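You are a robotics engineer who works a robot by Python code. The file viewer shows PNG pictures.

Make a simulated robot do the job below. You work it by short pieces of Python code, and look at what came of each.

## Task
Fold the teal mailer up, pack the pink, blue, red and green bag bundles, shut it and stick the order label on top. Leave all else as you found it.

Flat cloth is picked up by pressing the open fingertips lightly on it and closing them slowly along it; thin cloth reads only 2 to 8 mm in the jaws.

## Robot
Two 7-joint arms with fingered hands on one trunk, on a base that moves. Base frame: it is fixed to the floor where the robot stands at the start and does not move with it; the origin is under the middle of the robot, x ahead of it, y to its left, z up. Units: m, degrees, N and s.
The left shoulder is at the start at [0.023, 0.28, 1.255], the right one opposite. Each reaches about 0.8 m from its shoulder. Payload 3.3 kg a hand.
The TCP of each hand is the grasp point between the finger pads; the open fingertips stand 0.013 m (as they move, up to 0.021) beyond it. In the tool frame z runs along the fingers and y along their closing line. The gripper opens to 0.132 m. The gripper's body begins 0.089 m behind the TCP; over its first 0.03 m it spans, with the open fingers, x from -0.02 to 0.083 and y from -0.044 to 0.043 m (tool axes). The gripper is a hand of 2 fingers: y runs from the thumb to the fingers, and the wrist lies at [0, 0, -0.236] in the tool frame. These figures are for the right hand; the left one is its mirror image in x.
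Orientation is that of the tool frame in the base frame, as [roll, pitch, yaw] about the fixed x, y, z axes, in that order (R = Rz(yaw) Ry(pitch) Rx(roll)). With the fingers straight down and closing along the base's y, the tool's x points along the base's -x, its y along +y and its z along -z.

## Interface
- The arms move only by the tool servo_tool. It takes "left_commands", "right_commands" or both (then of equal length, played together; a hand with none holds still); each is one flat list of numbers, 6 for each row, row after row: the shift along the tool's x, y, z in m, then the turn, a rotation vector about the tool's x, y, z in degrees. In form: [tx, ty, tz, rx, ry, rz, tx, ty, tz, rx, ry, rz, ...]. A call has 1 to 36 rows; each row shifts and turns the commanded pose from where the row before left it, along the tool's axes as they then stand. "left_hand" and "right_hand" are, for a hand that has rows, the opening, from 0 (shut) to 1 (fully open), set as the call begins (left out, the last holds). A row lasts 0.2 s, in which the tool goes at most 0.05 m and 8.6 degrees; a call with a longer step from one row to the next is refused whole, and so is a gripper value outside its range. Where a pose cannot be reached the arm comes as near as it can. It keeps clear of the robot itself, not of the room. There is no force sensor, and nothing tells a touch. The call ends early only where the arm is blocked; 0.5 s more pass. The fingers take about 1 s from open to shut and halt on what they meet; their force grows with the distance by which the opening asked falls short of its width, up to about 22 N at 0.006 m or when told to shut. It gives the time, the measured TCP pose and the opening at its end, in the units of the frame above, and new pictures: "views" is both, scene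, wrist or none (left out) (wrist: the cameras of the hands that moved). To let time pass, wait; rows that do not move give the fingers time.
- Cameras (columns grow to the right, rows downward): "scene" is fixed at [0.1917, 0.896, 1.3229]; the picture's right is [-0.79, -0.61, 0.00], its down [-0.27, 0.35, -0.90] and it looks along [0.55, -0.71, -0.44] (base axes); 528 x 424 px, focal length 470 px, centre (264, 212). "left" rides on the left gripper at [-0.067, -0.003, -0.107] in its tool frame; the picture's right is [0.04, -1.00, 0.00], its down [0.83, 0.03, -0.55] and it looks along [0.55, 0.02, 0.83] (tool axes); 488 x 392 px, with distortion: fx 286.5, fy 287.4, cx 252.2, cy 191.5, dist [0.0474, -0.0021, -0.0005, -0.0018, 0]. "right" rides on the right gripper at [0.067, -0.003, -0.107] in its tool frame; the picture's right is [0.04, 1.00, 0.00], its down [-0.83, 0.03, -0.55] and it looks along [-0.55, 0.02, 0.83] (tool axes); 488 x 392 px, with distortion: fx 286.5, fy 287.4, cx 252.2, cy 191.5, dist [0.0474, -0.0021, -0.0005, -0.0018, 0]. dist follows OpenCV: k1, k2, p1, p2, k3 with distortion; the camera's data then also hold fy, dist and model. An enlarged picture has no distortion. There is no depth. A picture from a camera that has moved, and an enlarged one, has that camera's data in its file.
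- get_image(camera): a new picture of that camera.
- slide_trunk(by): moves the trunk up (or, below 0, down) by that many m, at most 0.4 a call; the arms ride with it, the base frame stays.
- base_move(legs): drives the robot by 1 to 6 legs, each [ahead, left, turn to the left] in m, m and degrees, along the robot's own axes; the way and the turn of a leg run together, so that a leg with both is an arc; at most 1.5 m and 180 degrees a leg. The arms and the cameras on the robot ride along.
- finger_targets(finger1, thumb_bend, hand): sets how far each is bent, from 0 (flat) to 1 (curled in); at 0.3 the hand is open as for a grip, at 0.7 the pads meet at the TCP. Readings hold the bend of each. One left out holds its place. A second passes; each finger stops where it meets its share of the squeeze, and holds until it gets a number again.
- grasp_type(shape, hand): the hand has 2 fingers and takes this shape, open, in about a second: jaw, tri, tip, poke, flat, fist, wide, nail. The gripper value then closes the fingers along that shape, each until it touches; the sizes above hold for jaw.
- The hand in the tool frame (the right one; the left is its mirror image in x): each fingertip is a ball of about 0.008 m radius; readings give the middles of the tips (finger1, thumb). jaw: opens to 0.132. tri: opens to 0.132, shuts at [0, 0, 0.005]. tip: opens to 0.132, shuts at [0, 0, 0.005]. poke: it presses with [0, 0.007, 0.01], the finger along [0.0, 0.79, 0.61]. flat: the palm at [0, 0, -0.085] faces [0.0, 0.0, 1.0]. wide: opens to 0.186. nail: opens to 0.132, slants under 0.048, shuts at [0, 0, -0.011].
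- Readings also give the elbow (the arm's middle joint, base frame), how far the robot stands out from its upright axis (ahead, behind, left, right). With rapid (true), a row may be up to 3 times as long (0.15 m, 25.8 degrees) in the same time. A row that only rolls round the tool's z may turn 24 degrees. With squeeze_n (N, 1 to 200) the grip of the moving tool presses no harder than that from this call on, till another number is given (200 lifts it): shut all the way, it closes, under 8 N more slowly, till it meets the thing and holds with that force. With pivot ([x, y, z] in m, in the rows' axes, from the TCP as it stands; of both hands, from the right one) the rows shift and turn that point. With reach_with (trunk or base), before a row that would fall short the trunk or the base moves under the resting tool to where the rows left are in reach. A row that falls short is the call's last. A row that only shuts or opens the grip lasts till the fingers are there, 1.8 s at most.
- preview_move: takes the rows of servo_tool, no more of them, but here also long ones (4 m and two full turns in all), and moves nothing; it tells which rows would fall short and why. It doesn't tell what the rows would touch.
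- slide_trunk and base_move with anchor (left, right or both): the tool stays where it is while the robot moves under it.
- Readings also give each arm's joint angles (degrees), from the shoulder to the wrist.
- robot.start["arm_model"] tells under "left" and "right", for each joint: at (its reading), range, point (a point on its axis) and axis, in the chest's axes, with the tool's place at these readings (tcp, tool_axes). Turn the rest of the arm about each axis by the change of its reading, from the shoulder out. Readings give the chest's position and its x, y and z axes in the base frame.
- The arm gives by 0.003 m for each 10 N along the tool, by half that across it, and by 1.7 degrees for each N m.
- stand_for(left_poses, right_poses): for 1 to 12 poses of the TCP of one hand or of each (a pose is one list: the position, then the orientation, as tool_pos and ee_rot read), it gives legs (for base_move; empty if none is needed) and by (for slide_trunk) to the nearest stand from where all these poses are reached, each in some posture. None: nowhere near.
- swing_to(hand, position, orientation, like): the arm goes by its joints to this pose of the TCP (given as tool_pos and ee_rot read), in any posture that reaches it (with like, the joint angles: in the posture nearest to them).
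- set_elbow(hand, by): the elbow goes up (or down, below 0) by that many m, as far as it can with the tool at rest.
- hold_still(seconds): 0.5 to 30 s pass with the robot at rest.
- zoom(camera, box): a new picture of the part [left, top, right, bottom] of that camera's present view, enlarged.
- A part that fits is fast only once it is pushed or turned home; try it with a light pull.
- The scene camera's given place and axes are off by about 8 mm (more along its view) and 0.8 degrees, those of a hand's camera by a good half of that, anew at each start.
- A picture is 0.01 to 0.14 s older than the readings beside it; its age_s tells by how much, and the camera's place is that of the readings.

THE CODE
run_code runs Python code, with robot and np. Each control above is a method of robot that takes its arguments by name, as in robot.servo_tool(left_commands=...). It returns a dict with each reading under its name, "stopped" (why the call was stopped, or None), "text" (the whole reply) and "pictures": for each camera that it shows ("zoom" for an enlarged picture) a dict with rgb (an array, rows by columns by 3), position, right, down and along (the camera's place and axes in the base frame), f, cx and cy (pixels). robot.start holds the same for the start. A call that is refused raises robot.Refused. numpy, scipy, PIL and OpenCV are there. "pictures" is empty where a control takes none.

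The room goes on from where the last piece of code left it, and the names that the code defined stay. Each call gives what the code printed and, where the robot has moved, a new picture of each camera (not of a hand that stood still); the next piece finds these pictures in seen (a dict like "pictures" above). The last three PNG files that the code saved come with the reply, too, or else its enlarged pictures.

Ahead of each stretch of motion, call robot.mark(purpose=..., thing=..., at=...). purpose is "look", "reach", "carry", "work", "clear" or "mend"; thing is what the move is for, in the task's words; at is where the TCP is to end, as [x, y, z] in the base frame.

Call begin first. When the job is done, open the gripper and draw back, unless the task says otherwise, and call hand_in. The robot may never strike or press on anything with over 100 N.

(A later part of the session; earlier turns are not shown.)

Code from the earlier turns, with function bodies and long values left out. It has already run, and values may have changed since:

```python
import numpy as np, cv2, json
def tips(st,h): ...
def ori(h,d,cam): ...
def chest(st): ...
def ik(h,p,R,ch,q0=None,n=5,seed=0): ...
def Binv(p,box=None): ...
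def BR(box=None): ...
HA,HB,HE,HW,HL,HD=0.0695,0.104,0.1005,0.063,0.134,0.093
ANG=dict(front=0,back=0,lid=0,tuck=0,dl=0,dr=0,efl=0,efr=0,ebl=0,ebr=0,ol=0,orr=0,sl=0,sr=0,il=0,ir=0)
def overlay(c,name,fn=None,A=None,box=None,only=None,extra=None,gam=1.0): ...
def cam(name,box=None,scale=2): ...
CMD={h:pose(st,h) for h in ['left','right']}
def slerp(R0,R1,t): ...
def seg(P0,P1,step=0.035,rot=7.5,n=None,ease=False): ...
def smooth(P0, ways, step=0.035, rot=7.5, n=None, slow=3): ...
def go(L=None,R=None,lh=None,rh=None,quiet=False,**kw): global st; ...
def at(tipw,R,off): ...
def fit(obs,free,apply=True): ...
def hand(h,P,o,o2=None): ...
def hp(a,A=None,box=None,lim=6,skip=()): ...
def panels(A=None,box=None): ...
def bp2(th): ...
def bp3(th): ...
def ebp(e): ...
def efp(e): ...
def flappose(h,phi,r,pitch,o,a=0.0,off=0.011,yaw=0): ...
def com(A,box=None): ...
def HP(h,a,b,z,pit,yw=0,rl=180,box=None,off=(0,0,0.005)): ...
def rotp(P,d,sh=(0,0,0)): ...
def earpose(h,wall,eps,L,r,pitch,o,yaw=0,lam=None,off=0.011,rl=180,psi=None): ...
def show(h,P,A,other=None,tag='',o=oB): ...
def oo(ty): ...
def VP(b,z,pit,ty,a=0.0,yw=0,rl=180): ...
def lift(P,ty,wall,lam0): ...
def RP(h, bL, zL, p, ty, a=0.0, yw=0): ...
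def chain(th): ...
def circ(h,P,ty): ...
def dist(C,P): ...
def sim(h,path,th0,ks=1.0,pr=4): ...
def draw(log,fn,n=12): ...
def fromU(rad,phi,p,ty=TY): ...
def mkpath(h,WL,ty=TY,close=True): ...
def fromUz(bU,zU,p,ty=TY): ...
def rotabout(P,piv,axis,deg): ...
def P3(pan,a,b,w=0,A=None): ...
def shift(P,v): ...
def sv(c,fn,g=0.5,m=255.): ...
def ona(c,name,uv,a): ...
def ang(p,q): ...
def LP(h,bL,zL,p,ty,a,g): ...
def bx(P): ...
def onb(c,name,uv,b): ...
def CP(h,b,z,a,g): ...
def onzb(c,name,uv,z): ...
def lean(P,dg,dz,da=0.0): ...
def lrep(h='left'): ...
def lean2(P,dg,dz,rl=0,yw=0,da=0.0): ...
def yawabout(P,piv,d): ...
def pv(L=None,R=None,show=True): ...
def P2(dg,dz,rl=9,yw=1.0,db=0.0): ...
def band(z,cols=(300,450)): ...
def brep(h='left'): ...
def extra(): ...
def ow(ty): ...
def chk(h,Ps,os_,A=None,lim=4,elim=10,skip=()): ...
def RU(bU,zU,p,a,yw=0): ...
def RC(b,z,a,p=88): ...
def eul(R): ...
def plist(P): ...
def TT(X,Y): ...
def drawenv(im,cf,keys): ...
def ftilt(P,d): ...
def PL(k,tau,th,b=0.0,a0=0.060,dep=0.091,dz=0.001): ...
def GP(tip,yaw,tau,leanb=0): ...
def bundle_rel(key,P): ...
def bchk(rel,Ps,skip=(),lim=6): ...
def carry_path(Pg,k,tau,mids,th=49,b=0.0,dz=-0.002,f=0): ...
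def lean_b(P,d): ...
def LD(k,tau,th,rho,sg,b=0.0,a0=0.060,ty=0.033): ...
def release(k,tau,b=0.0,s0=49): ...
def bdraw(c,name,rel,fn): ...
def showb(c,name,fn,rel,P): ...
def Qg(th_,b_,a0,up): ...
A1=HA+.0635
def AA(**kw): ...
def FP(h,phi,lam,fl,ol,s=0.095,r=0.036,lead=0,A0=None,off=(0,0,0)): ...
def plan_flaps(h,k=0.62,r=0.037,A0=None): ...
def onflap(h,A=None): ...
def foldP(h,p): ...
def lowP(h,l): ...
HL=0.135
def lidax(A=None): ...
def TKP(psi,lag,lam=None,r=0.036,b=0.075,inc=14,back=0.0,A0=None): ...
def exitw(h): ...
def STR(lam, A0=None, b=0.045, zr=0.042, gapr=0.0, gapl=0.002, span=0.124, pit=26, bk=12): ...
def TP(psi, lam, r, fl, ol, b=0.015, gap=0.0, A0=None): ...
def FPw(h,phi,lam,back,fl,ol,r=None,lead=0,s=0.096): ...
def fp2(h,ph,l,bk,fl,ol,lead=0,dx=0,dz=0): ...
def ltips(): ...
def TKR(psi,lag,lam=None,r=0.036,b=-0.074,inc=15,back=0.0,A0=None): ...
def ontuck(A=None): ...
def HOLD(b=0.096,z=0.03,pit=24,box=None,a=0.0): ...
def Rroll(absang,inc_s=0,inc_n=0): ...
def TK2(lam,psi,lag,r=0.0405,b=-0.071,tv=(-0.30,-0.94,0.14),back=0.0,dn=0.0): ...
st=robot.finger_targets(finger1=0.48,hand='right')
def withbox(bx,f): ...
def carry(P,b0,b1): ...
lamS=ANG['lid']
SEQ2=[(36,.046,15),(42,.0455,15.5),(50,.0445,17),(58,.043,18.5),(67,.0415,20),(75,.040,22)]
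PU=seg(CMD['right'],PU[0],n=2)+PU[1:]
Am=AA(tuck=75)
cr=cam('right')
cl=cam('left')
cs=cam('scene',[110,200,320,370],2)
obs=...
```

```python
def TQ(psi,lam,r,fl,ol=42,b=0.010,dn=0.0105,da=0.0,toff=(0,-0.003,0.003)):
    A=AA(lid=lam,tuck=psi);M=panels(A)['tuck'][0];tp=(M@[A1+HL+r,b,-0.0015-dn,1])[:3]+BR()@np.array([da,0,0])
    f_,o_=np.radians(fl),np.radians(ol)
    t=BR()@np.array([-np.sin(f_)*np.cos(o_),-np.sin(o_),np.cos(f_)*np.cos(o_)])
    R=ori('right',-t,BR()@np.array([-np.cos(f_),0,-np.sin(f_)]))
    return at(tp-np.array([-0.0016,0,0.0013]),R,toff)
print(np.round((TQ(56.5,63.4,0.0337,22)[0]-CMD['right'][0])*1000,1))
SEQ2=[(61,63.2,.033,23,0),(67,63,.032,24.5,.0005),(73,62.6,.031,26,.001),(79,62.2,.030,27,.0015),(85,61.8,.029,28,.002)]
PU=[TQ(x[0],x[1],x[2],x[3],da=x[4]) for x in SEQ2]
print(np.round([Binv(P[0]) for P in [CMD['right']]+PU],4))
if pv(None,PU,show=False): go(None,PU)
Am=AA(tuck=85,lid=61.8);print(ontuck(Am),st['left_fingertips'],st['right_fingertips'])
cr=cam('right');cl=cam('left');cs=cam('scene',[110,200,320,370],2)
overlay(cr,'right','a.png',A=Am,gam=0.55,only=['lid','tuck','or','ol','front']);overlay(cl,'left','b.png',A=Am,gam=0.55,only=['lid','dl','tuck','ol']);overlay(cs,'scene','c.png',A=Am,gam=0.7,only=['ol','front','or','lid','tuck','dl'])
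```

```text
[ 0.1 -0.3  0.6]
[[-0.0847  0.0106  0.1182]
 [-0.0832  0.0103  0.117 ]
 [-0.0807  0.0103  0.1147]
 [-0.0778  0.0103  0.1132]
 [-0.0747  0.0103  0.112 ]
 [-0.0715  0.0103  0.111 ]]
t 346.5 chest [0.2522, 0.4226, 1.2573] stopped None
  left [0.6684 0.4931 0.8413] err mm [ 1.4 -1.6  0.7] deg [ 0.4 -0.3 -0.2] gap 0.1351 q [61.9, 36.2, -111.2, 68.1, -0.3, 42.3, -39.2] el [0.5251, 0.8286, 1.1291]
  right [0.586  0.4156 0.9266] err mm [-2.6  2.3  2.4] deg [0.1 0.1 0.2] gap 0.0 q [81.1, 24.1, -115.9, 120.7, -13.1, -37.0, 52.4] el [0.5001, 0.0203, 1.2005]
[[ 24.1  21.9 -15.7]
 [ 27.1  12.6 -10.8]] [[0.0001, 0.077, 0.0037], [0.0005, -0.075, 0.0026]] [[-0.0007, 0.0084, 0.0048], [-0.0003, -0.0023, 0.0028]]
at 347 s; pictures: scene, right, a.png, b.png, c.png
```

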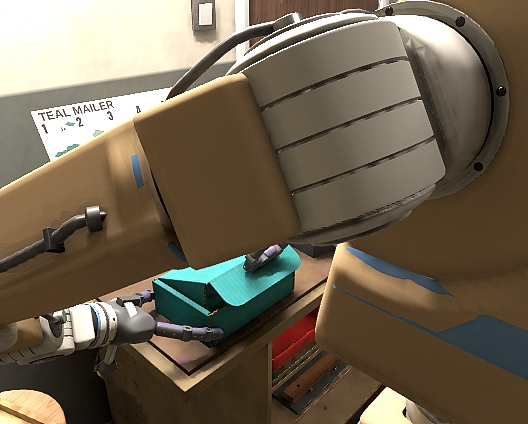

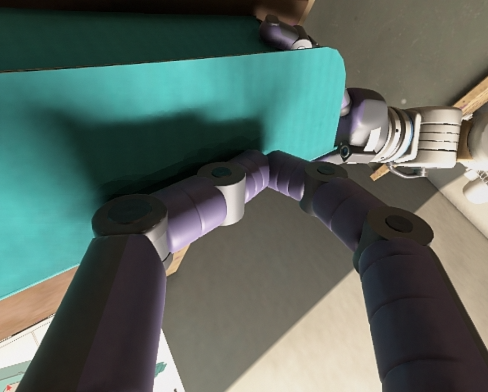

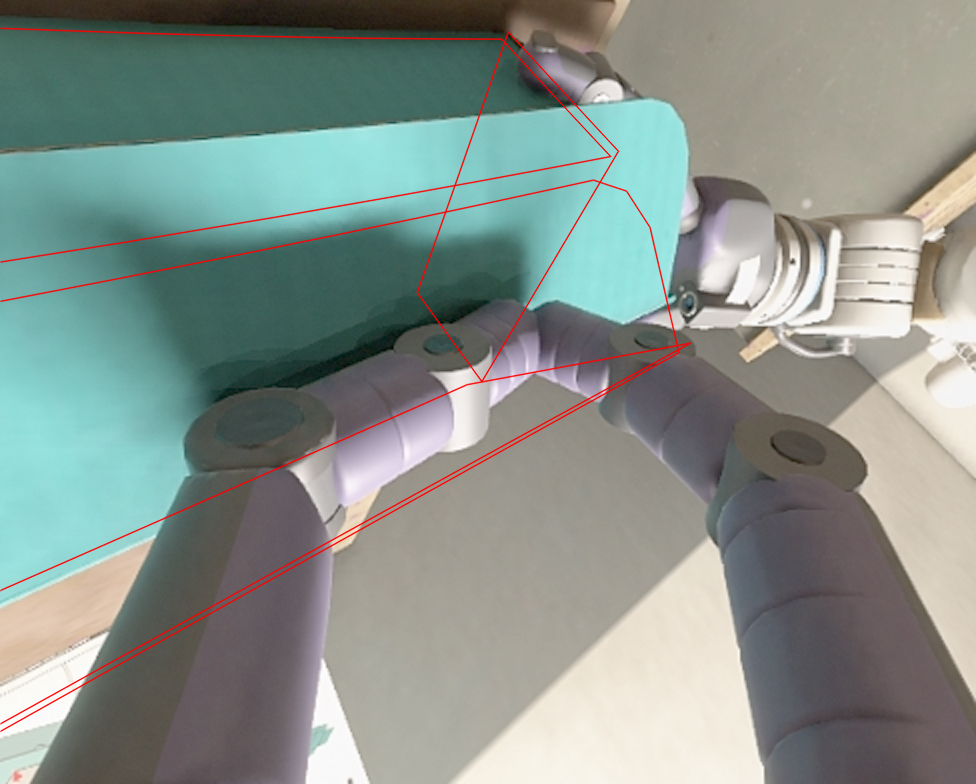

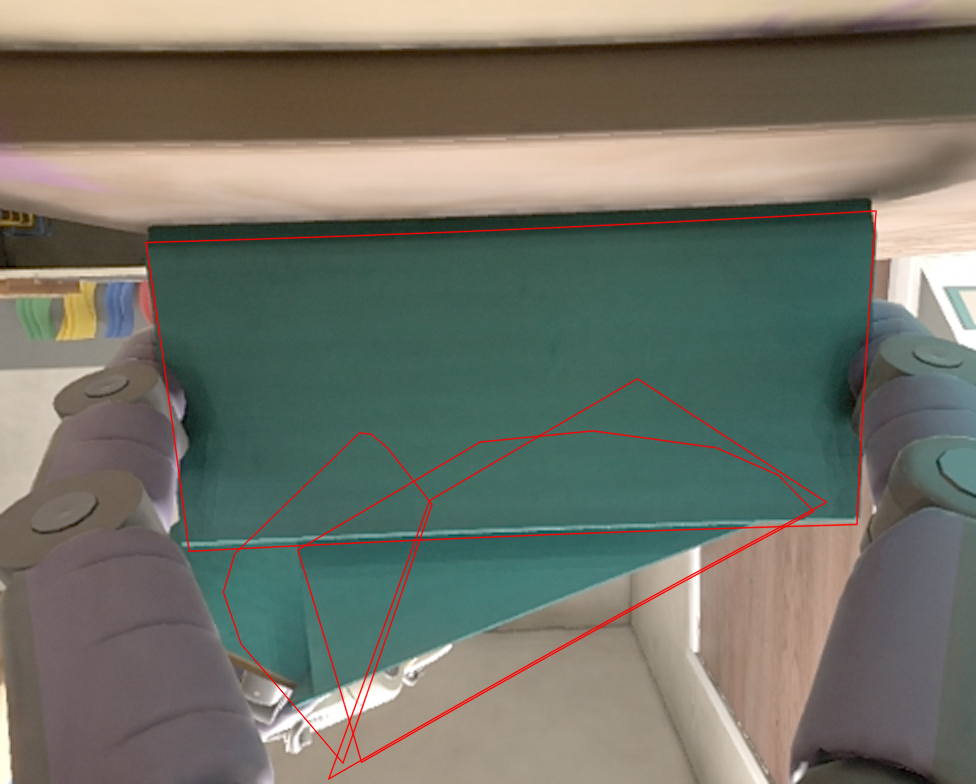

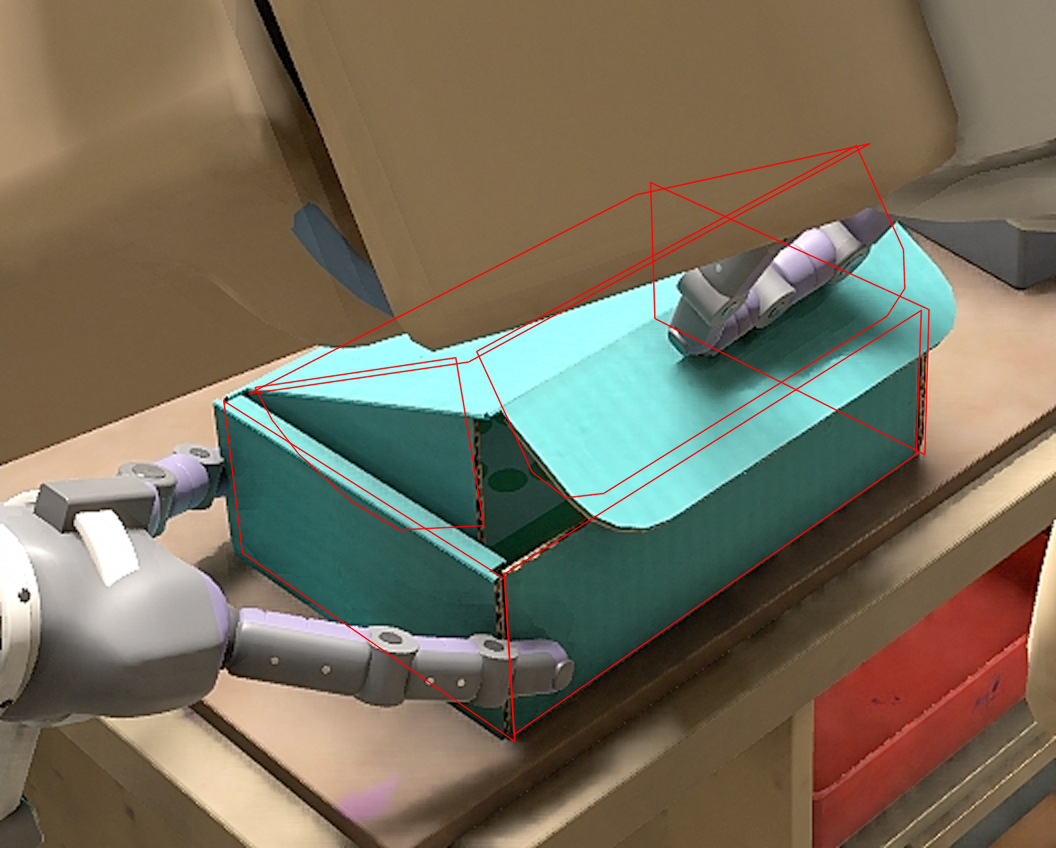

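```python
obs=[('left',cl,(149,227),'ol',(-0.0705,HB,-0.003)),('left',cl,(869,200),'ol',(0.0705,HB,-0.003)),('left',cl,(184,543),'ol',(-0.0705,0.1675,-0.003)),('left',cl,(858,516),'ol',(0.0705,0.1675,-0.003)),('left',cl,(294,705),'lid',(A1+HL,HD,-0.0015)),
('right',cr,(508,32),'front',(-HA,HE,-0.003)),('right',cr,(640,99),'tuck',(A1+HL+0.057,0.068,-0.0015)),
('scene',cs,(215,405),'ol',(0.0705,0.1675,-0.003)),('scene',cs,(233,554),'ol',(0.0705,HB,-0.003)),('scene',cs,(506,573),'front',(-HA-HW,HE,-0.0015)),('scene',cs,(918,458),'front',(-HA,-HE,-0.003)),('scene',cs,(505,741),'ol',(-0.0705,HB,-0.003)),('scene',cs,(662,525),'tuck',(A1+HL+0.057,0.068,-0.0015)),('scene',cs,(489,415),'lid',(A1+HL,HD,-0.0015)),('scene',cs,(940,341),'tuck',(A1+HL+0.057,-0.068,-0.0015))]
ANG.update(tuck=50,lid=69)
fit(obs,['x','y','psi','lid','tuck','back'])
print(ontuck())
TYF=0.060
def FQ(psi,lam,r,th,ol=28,b=0.004,dn=0.009,da=0.0,ty=TYF):
    A=AA(lid=lam,tuck=psi);M=panels(A)['tuck'][0];tp=(M@[A1+HL+r,b,-0.0015-dn,1])[:3]+BR()@np.array([da,0,0])
    return FT(tp,th,ol,ty)
def FT(tp,th,ol=28,ty=TYF):
    f_,o_=np.radians(th),np.radians(ol)
    t=BR()@np.array([-np.sin(f_),-np.sin(o_)*np.cos(f_),np.cos(o_)*np.cos(f_)])
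    R=ori('right',-t,BR()@np.array([0,-np.cos(o_),-np.sin(o_)]))
    return at(tp,R,[0,ty,0.005])
P=FQ(40,69,0.05,6);print('closing line',np.round(BR().T@P[1][:,1],2))
for x in [(38,69,.050,4),(55,69,.048,7),(68,67,.046,10),(80,62,.0445,13),(95,60,.042,16),(108,60,.040,18),(108,66,.039,20),(107,70,.038,20)]:
    P=FQ(*x);print(x,np.round(Binv(P[0]+P[1]@[0,TYF,0.005]),4),hp(hand('right',P,oo(TYF)),AA(lid=x[1],tuck=x[0]),lim=8),np.round(Binv(P3('tuck',A1+HL+0.057,0,-0.003,AA(lid=x[1],tuck=x[0]))),4),ik('right',P[0],P[1],chest(st),q0=[90,20,-105,100,-50,0,-10],n=1)[:2])
```

```text
delta {'x': np.float64(0.9), 'y': np.float64(-0.6), 'psi': np.float64(0.2), 'lid': np.float64(2.6), 'tuck': np.float64(1.6), 'back': np.float64(-1.1)} res mm [-1.6  3.3  4.7  2.1  0.6  3.3  2.6  3.5  1.8  2.2 -2.4  0.2 -0.3 -0.5  0.4 -0.5  0.7  0.6  0.7  0.3  1.2 -1.   1.   1.1  0.3  0.2 -0.8  0.5  1.3
  0. ]
{'c': array([0.6601, 0.3971]), 'psi': np.float64(-4.0208803859135465)} [ 0.0844 -0.1561  0.    ] {'front': 89.7, 'back': 88.3, 'lid': 71.6, 'tuck': 51.6, 'dl': 88.0, 'dr': 88.0, 'efl': 90.0, 'efr': 90.0, 'ebl': 90.0, 'ebr': 90.0, 'ol': 90.1, 'orr': 90.3, 'sl': 90.0, 'sr': 90.0, 'il': 90.0, 'ir': 90.0}
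[[ 13.4  22.7 -16.7]
 [ 14.1  13.4 -11. ]]
closing line [-0.99  0.05 -0.09]
(38, 69, 0.05, 4) [-0.1039  0.004   0.1094] [('tuck', 'f1 tip', 0)] [-0.1086 -0.      0.1003] (31, array([ 87,  14, -98,  97, -53,  -5, -10]))
(55, 69, 0.048, 7) [-0.0986  0.004   0.0959] [('tuck', 'f1 tip', 0)] [-0.1022 -0.      0.0847] (31, array([ 84,  14, -97,  98, -53, -10, -11]))
(68, 67, 0.046, 10) [-0.091   0.004   0.0933] [('tuck', 'f1 tip', -1)] [-0.0938  0.      0.0802] (31, array([ 83,  15, -97,  99, -53, -14, -11]))
(80, 62, 0.0445, 13) [-0.0813  0.004   0.1002] [('tuck', 'f1 tip', -1)] [-0.0835  0.      0.0858] (31, array([ 84,  15, -97, 101, -53, -17,  -9]))
(95, 60, 0.042, 16) [-0.0705  0.004   0.0993] [('tuck', 'f1 tip', -1)] [-0.0705 -0.      0.0825] (31, array([ 84,  15, -96, 101, -53, -21,  -9]))
(108, 60, 0.04, 18) [-0.0618  0.004   0.0961] [('tuck', 'f1 tip', -1)] [-0.0585  0.      0.0778] (31, array([ 83,  15, -96, 101, -53, -23, -10]))
(108, 66, 0.039, 20) [-0.0645  0.004   0.083 ] [('tuck', 'f1 tip', -1)] [-0.0594  0.      0.0641] (32, array([ 79,  16, -95, 102, -52, -28, -12]))
(107, 70, 0.038, 20) [-0.0662  0.004   0.0746] [('front', 'f1 tip', 5), ('tuck', 'f1 tip', -1)] [-0.0603 -0.      0.0551] (32, array([ 77,  16, -94, 102, -52, -30, -13]))
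at 347 s; pictures: none, as the robot has not moved
```

```python
lamS=ANG['lid'];A0_=AA(tuck=38)
Hv=FQ(38,lamS,0.050,4,dn=0.021)
m1=(CMD['right'][0]+np.array([-0.004,0,0.03]),slerp(CMD['right'][1],Hv[1],0.2))
m2=(Hv[0]+np.array([-0.004,0,0.028]),slerp(CMD['right'][1],Hv[1],0.7))
W=smooth(CMD['right'],[m1,m2,Hv],rot=8.3,slow=2);n=len(W);k=n//2;print(n)
for i,P in enumerate(W):
    for lam in [lamS,lamS-5]:
        r=hp(hand('right',P,0 if i<k else oo(TYF)),AA(tuck=38,lid=lam),lim=7)
        if r: print(i,round(lam),r)
robot.mark(purpose='mend',thing='tuck flap of the mailer lid (push with the finger pad)',at=[float(x) for x in Hv[0]])
if pv(None,W):
    if go(None,W[:k],quiet=True): go(None,W[k:],rh=ow(TYF))
print(ontuck(A0_),st['right_fingertips'])
cr=cam('right');cl=cam('left');cs=cam('scene',[110,200,320,370],2)
overlay(cr,'right','a.png',A=A0_,gam=0.55,only=['lid','tuck','or','ol','front']);overlay(cs,'scene','c.png',A=A0_,gam=0.7,only=['ol','front','or','lid','tuck','dl'])
```

```text
11
0 72 [('tuck', 'th tip', 4)]
0 67 [('tuck', 'th tip', -6)]
1 67 [('tuck', 'th tip', 6)]
9 67 [('tuck', 'f1 tip', 2)]
10 67 [('tuck', 'f1 tip', -2)]
11 rows | ['every row is in reach']
t 349.9 chest [0.2541, 0.4238, 1.2546] stopped None
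  left [0.6684 0.4932 0.8412] err mm [ 1.4 -1.5  0.6] deg [ 0.3 -0.3 -0.2] gap 0.135 q [62.4, 36.8, -111.3, 69.4, -0.5, 41.7, -39.1] el [0.5234, 0.8337, 1.129]
  right [0.6089 0.4021 0.9368] err mm [-1.3  1.8  2.6] deg [-0.1 -0.3 -0. ] gap 0.1044 q [105.2, 8.3, -122.9, 104.3, -29.2, 0.7, 4.8] el [0.5247, 0.0936, 1.3133]
[[ 51.2   5.3 -24. ]
 [-66.4   1.9   5.9]] [[0.0002, 0.0606, 0.0046], [-0.0001, -0.0608, 0.0052]]
at 350 s; pictures: scene, right, a.png, c.png
```

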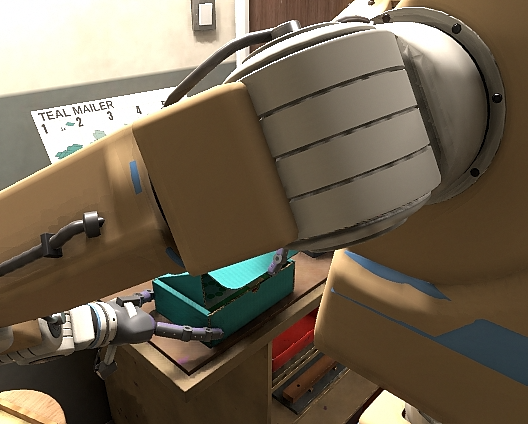

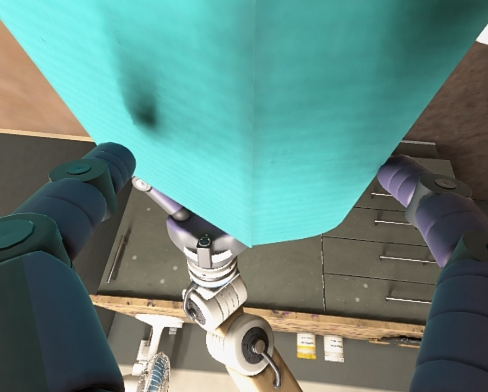

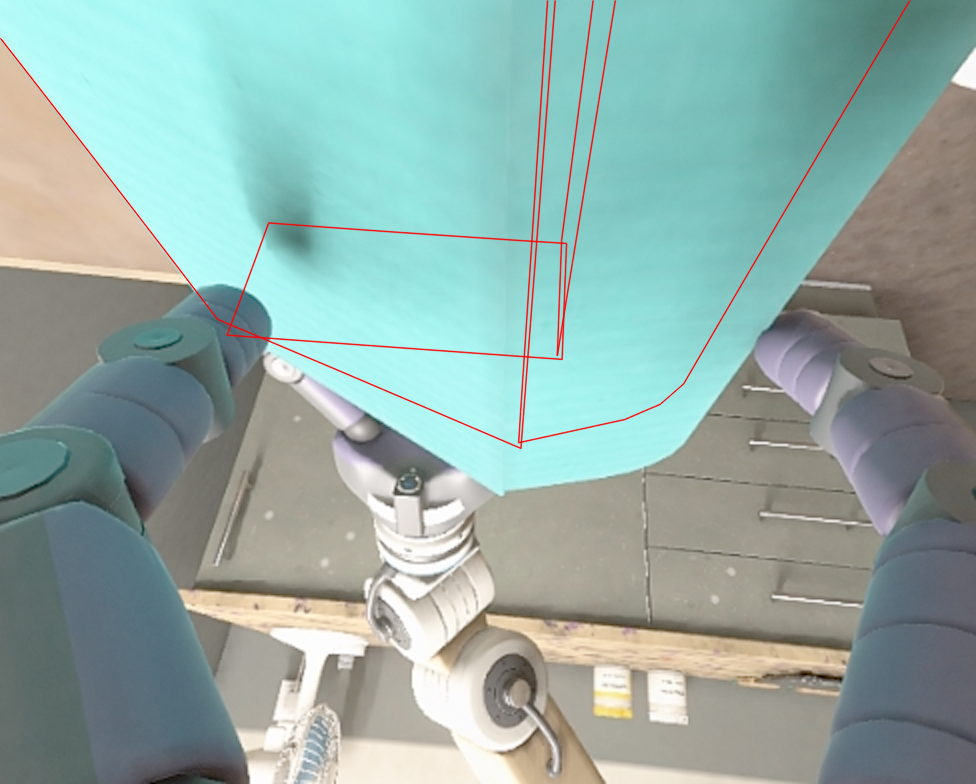

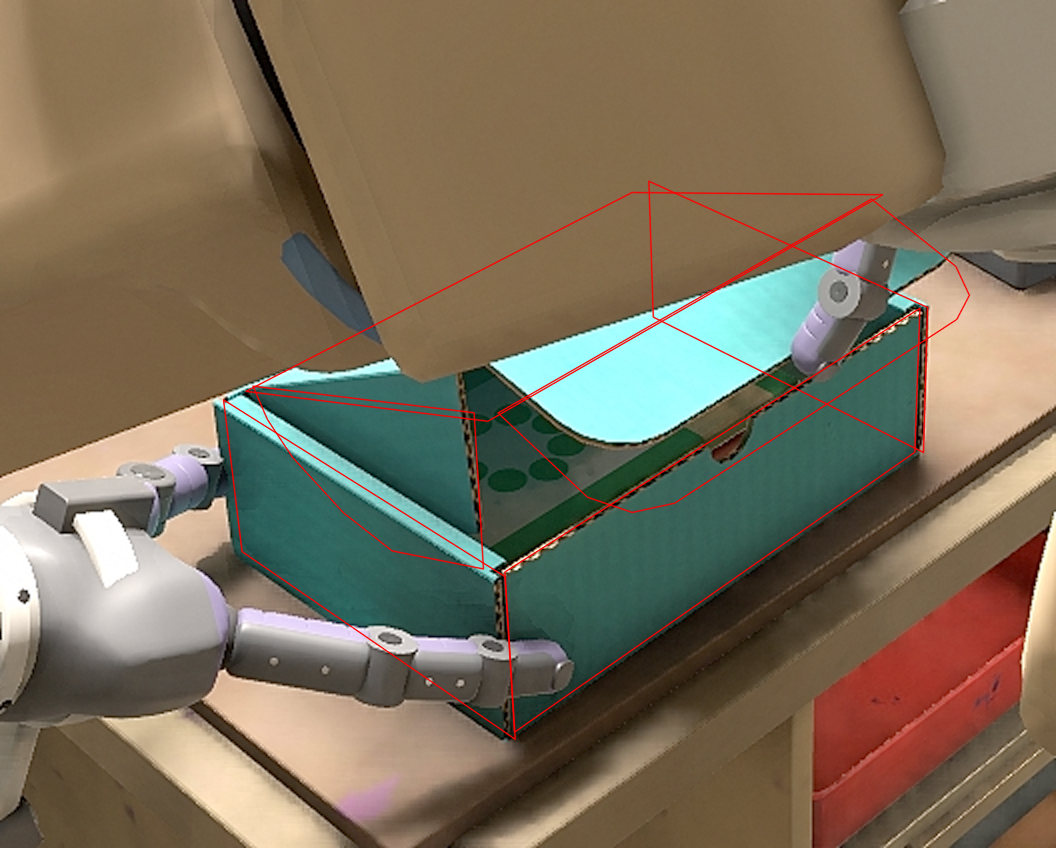

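```python
obs=[('right',cr,(500,494),'lid',(A1+HL,HD,-0.003)),('right',cr,(688,438),'tuck',(A1+HL+0.057,0.068,-0.003)),
('scene',cs,(216,405),'ol',(0.0705,0.1675,-0.003)),('scene',cs,(233,554),'ol',(0.0705,HB,-0.003)),('scene',cs,(507,573),'front',(-HA-HW,HE,-0.0015)),('scene',cs,(918,458),'front',(-HA,-HE,-0.003)),('scene',cs,(919,312),'front',(-HA-HW,-HE,-0.0015)),('scene',cs,(505,741),'ol',(-0.0705,HB,-0.003)),('scene',cs,(660,435),'tuck',(A1+HL+0.057,0.068,-0.0015)),('scene',cs,(478,532),'dl',(0.242,0.147,-0.0015)),
('left',cl,(149,227),'ol',(-0.0705,HB,-0.003)),('left',cl,(869,200),'ol',(0.0705,HB,-0.003))]
ANG.update(tuck=42,lid=63)
fit(obs,['x','y','psi','lid','tuck'])
print(ontuck())
overlay(cr,'right','a.png',gam=0.55,only=['lid','tuck']);overlay(cl,'left','b.png',gam=0.55,only=['lid','dl','tuck','ol'])
z=cam('scene',[240,235,310,295],2);overlay(z,'scene','c.png',gam=0.7,only=['front','tuck'])
```

```text
delta {'x': np.float64(0.6), 'y': np.float64(-0.0), 'psi': np.float64(0.1), 'lid': np.float64(1.8), 'tuck': np.float64(-1.7)} res mm [-1.8 -0.4 -4.9  1.5 -0.3 -0.6  0.4  0.5  0.2  0.1  0.6 -1.4  1.  -1.2  0.9  0.8  0.4  1.2  0.1  0.6 -0.9  3.5  5.2  2.1]
{'c': array([0.6607, 0.3971]), 'psi': np.float64(-3.8880015703150215)} [ 0.085  -0.1561  0.    ] {'front': 89.7, 'back': 88.3, 'lid': 64.8, 'tuck': 40.3, 'dl': 88.0, 'dr': 88.0, 'efl': 90.0, 'efr': 90.0, 'ebl': 90.0, 'ebr': 90.0, 'ol': 90.1, 'orr': 90.3, 'sl': 90.0, 'sr': 90.0, 'il': 90.0, 'ir': 90.0}
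[[ 63.1   5.6  -7.3]
 [-56.5   1.9  13.4]]
at 350 s; pictures: a.png, b.png, c.png
```

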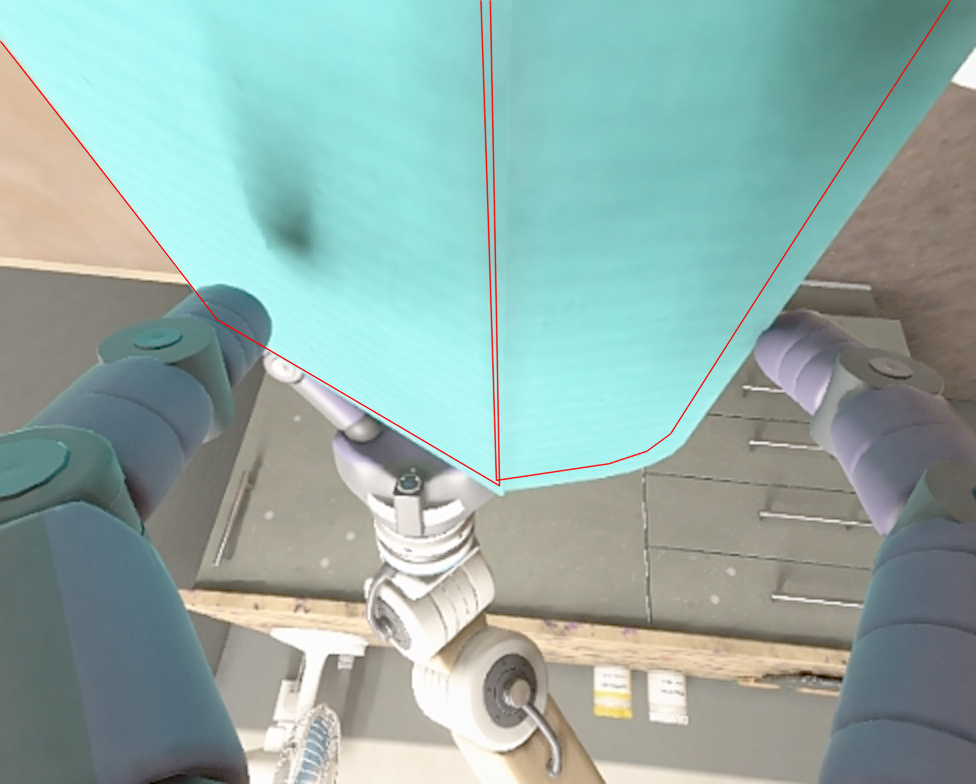

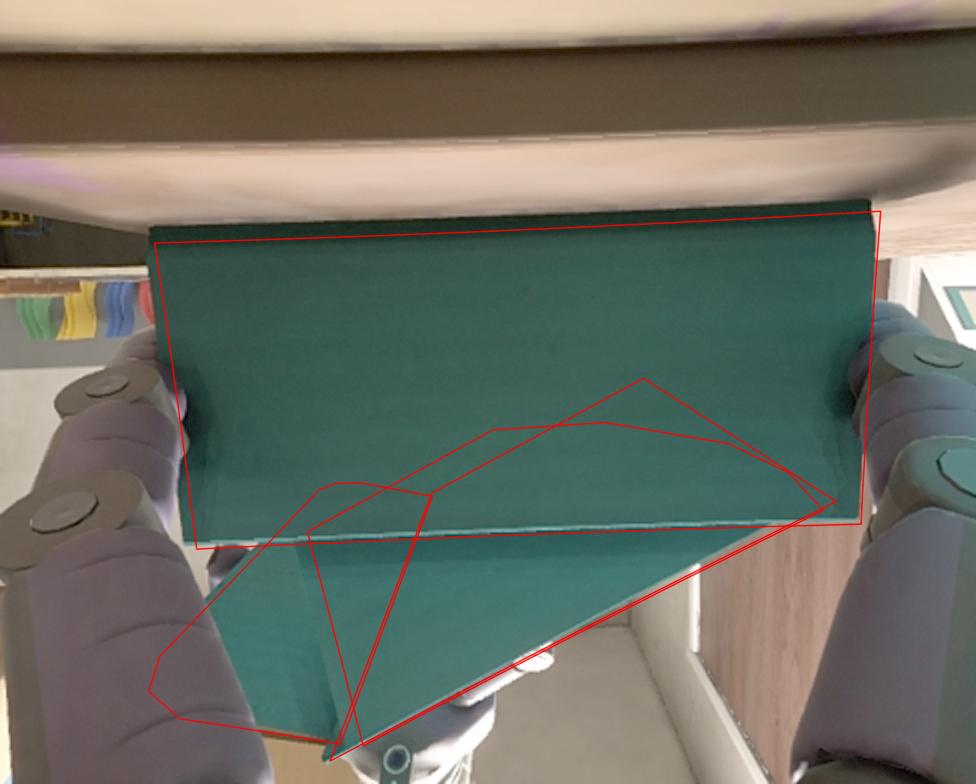

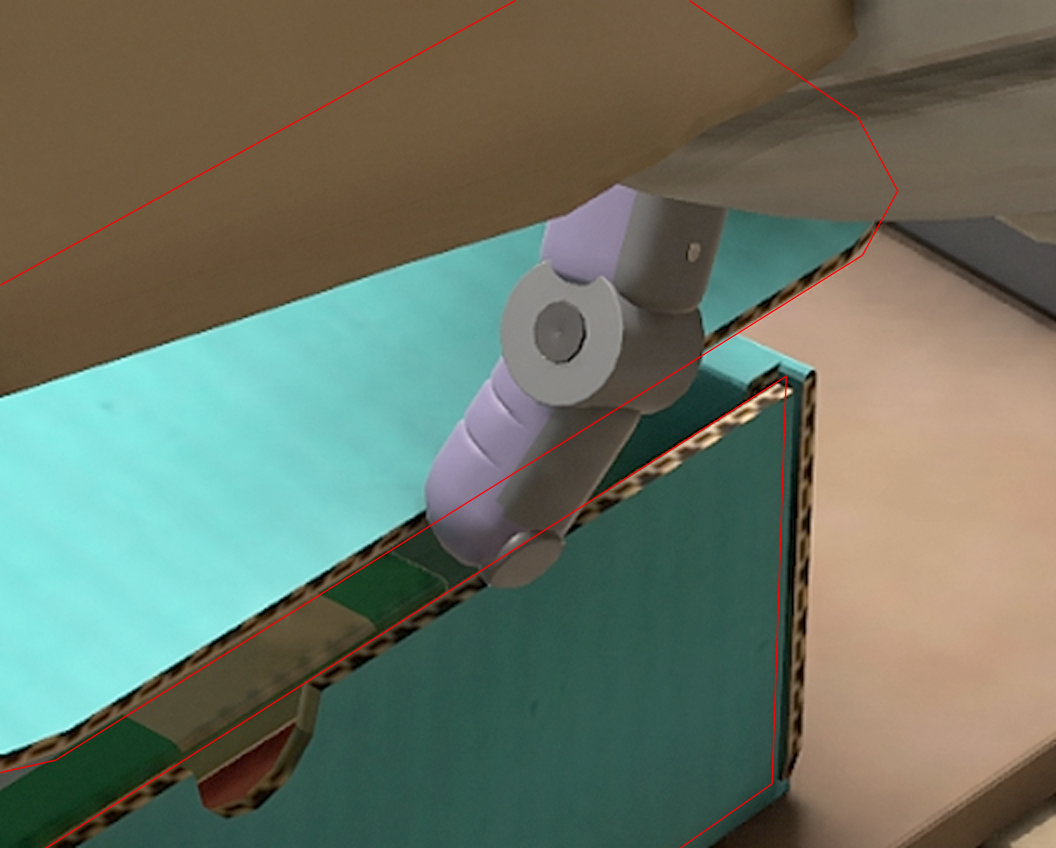

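```python
eR=np.array([-0.0014,0.0015,0.002])
def FQ2(*a,**k): return shift(FQ(*a,**k),-eR)
lamS=ANG['lid']
PU=[FQ2(39,lamS,0.062,4,dn=0.016),FQ2(39,lamS,0.055,4,dn=0.023),FQ2(39,lamS,0.049,4,dn=0.021),FQ2(39,lamS-1,0.048,4.5,dn=0.0115)]
SEQ2=[(43,lamS-1,.0475,5),(50,lamS-1,.0465,6),(58,lamS-1,.0455,7.5),(66,lamS-1.3,.0445,9),(74,lamS-1.8,.0435,11)]
PU+=[FQ2(*x) for x in SEQ2]
robot.mark(purpose='work',thing='tuck flap of the mailer lid',at=[float(x) for x in FQ2(107,70,.038,20)[0]])
if pv(None,PU,show=False): go(None,PU)
Am=AA(tuck=74,lid=lamS-1.8);print(ontuck(Am),st['left_fingertips'],st['right_fingertips'])
cr=cam('right');cl=cam('left');cs=cam('scene',[110,200,320,370],2)
overlay(cr,'right','a.png',A=Am,gam=0.8,only=['lid','tuck']);overlay(cl,'left','b.png',A=Am,gam=0.55,only=['lid','dl','tuck','ol']);overlay(cs,'scene','c.png',A=Am,gam=0.7,only=['ol','front','or','lid','tuck','dl'])
```

```text
t 352.3 chest [0.2544, 0.4216, 1.2546] stopped None
  left [0.6684 0.4934 0.8413] err mm [ 1.4 -1.3  0.7] deg [ 0.3 -0.2 -0.2] gap 0.1287 q [62.3, 36.7, -111.3, 69.0, -0.5, 41.9, -39.1] el [0.5267, 0.8319, 1.1275]
  right [0.6345 0.3951 0.9296] err mm [-1.3  1.4  1.8] deg [ 0.1 -0.1 -0.1] gap 0.1063 q [104.3, 8.2, -124.5, 104.3, -28.1, -7.2, 4.1] el [0.5296, 0.0955, 1.3086]
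[[ 45.6   4.2 -10.8]
 [-54.3  -6.8  61.3]] [[-0.0001, 0.0764, 0.0039], [-0.0002, -0.0773, 0.0026]] [[-0.0002, 0.0628, 0.0045], [-0.0001, -0.0608, 0.0052]]
at 352 s; pictures: scene, right, left, a.png, b.png, c.png
```

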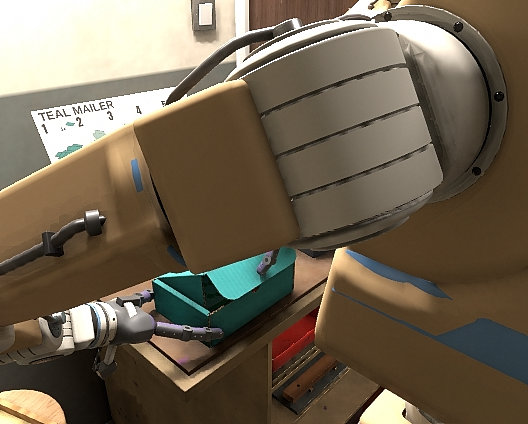

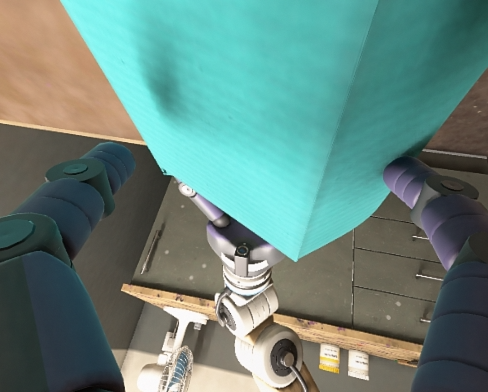

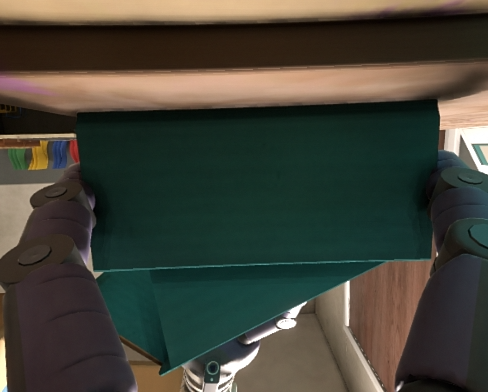

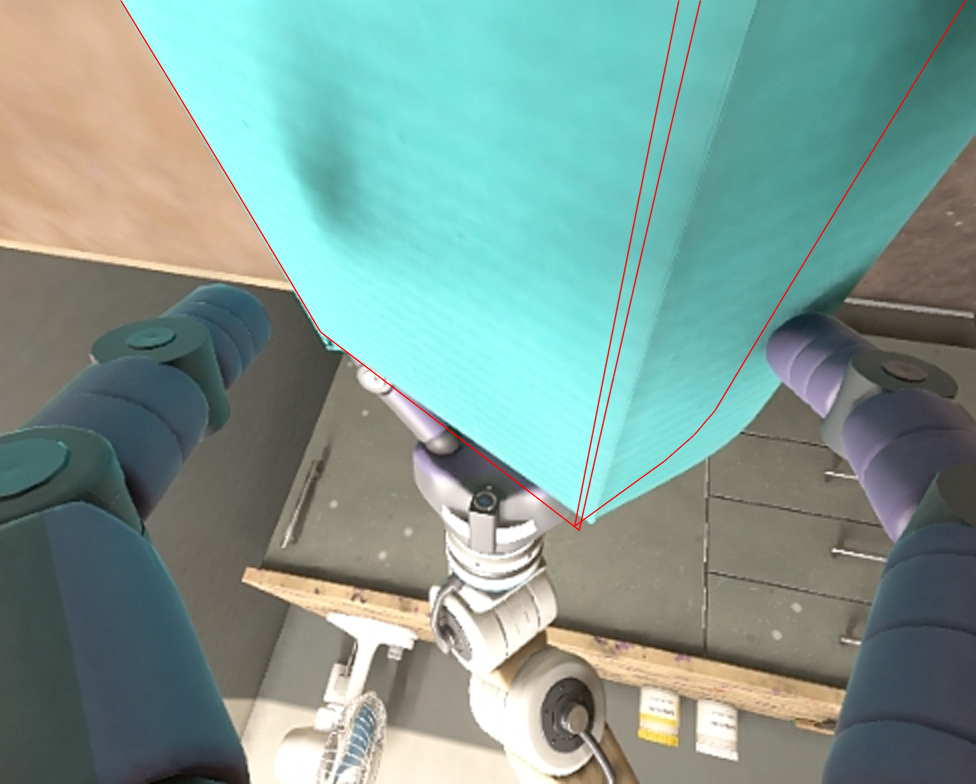

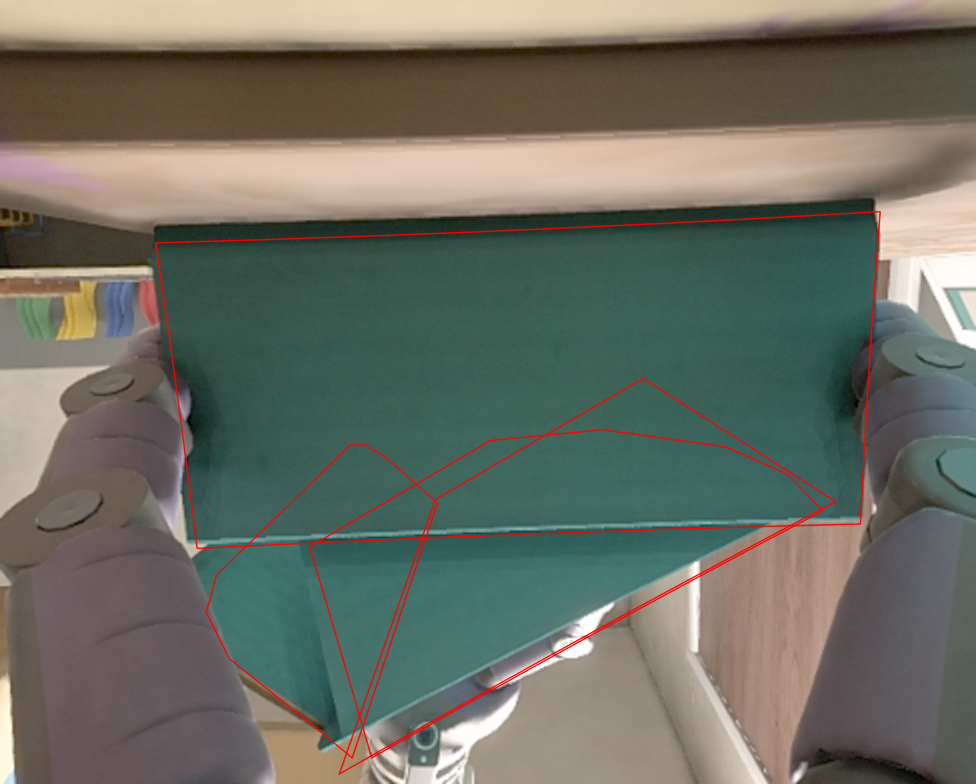

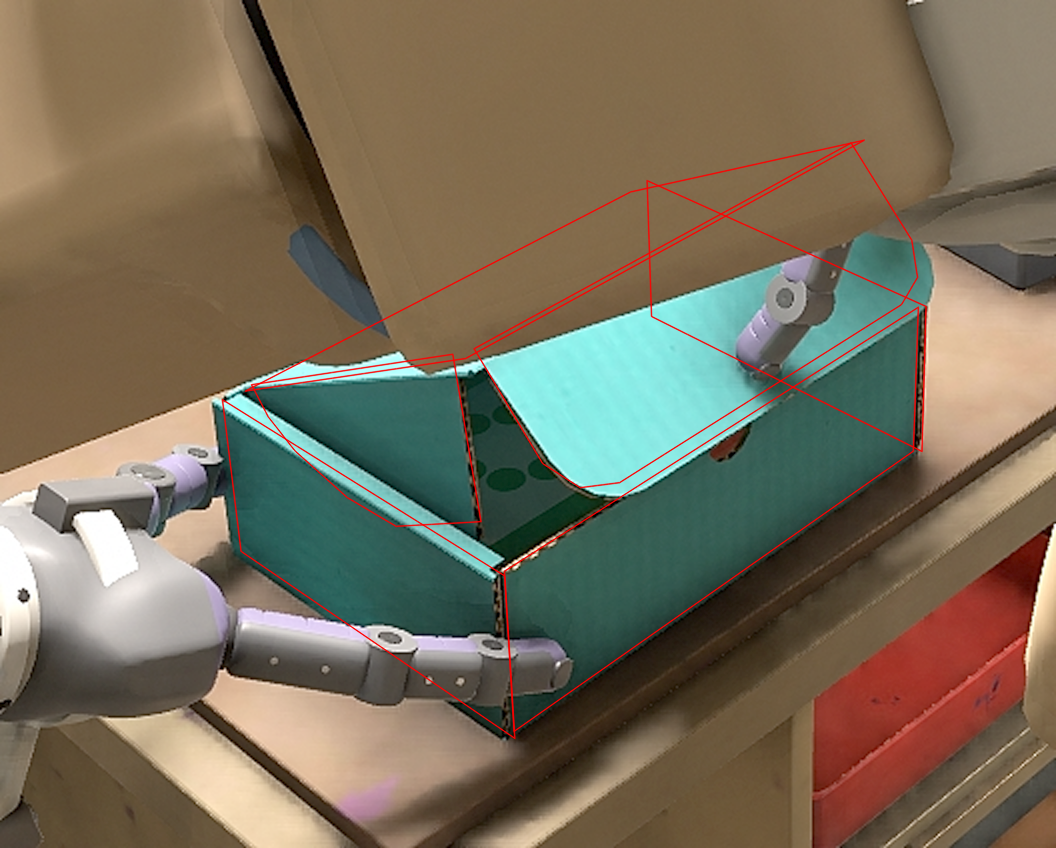

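```python
obs=[('right',cr,(594,522),'lid',(A1+HL,HD,-0.003)),('left',cl,(321,747),'lid',(A1+HL,HD,-0.0015)),
('scene',cs,(213,404),'ol',(0.0705,0.1675,-0.003)),('scene',cs,(231,553),'ol',(0.0705,HB,-0.003)),('scene',cs,(505,572),'front',(-HA-HW,HE,-0.0015)),('scene',cs,(917,457),'front',(-HA,-HE,-0.003)),('scene',cs,(504,740),'ol',(-0.0705,HB,-0.003)),('scene',cs,(632,493),'tuck',(A1+HL+0.057,0.068,-0.0015)),('scene',cs,(482,538),'dl',(0.242,0.147,-0.0015)),('scene',cs,(474,372),'lid',(A1+HL,HD,-0.0015)),('scene',cs,(916,313),'tuck',(A1+HL+0.057,-0.068,-0.0015)),
('left',cl,(155,227),'ol',(-0.0705,HB,-0.003)),('left',cl,(873,200),'ol',(0.0705,HB,-0.003))]
ANG.update(tuck=66,lid=65)
fit(obs,['x','y','psi','lid','tuck'])
print(ontuck());print('tip',np.round(Binv(P3('tuck',A1+HL+0.057,0,-0.003)),4),'wall',np.round(Binv(P3('front',-HA-HW,0,0)),4),[np.round(Binv(t),4) for t in tips(st,'right')])
```

```text
delta {'x': np.float64(1.0), 'y': np.float64(-0.4), 'psi': np.float64(0.3), 'lid': np.float64(0.9), 'tuck': np.float64(0.9)} res mm [-3.5 -0.5  2.9  2.2  0.5 -0.4  0.8  0.7  1.2 -0.1  0.3 -2.   1.5  0.5  1.6  0.7 -0.9  0.2 -0.4  0.5  0.   0.5 -1.1  3.5  4.7  2.2]
{'c': array([0.6617, 0.3966]), 'psi': np.float64(-3.569427659728045)} [ 0.086  -0.1564  0.    ] {'front': 89.7, 'back': 88.3, 'lid': 65.9, 'tuck': 66.9, 'dl': 88.0, 'dr': 88.0, 'efl': 90.0, 'efr': 90.0, 'ebl': 90.0, 'ebr': 90.0, 'ol': 90.1, 'orr': 90.3, 'sl': 90.0, 'sr': 90.0, 'il': 90.0, 'ir': 90.0}
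[[ 40.5   5.1 -10.6]
 [-64.3  -6.6  53.9]]
tip [-0.0942 -0.      0.0842] wall [-0.0683  0.      0.0615] [array([-0.0878,  0.0051,  0.1019]), array([ 0.0336, -0.0066,  0.1223])]
at 352 s; pictures: none, as the robot has not moved
```

```python
print(np.round((FQ2(66.9,65.9,.0405,11,dn=0.0088)[0]-CMD['right'][0])*1000,1))
SEQ2=[(72,65.2,.0395,12,.0003),(78,64,.0385,13,.0006),(84,62.7,.0375,14.5,.001),(90,61.7,.0365,16,.0015)]
PU=[FQ2(*x[:4],dn=0.0086,da=x[4]) for x in SEQ2]
print(np.round([Binv(P[0]+P[1]@[0,TYF,0.005]) for P in [CMD['right']]+PU],4))
if pv(None,PU,show=False): go(None,PU)
Am=AA(tuck=90,lid=61.7);print(ontuck(Am),st['left_fingertips'],st['right_fingertips'])
cr=cam('right');cl=cam('left');cs=cam('scene',[110,200,320,370],2)
overlay(cr,'right','a.png',A=Am,gam=0.8,only=['lid','tuck']);overlay(cl,'left','b.png',A=Am,gam=0.55,only=['lid','dl','tuck','ol']);overlay(cs,'scene','c.png',A=Am,gam=0.7,only=['ol','front','or','lid','tuck','dl'])
```

```text
[-1.5 -0.4 -1.5]
[[-0.0836  0.0034  0.1001]
 [-0.0815  0.0026  0.0979]
 [-0.0773  0.0026  0.0985]
 [-0.0728  0.0026  0.0995]
 [-0.0683  0.0026  0.1   ]]
t 353.7 chest [0.2543, 0.4216, 1.2546] stopped None
  left [0.6676 0.4933 0.8399] err mm [ 0.6 -1.4 -0.7] deg [ 0.3 -0.1  0.1] gap 0.1284 q [62.1, 36.7, -111.1, 69.2, -0.4, 41.5, -38.9] el [0.5257, 0.8294, 1.1278]
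  right [0.6451 0.3921 0.9342] err mm [-4.1  2.1  2.1] deg [-0.1  0.4  0.5] gap 0.1053 q [104.7, 8.2, -124.8, 105.7, -28.3, -12.3, 4.4] el [0.5241, 0.0963, 1.3104]
[[ 38.4   4.1 -11.9]
 [-46.  -10.4  76.6]] [[0.0003, 0.0737, 0.0048], [-0.0002, -0.0781, 0.0016]] [[0.0001, 0.0624, 0.0049], [-0.0001, -0.0608, 0.0052]]
at 354 s; pictures: scene, right, a.png, b.png, c.png
```

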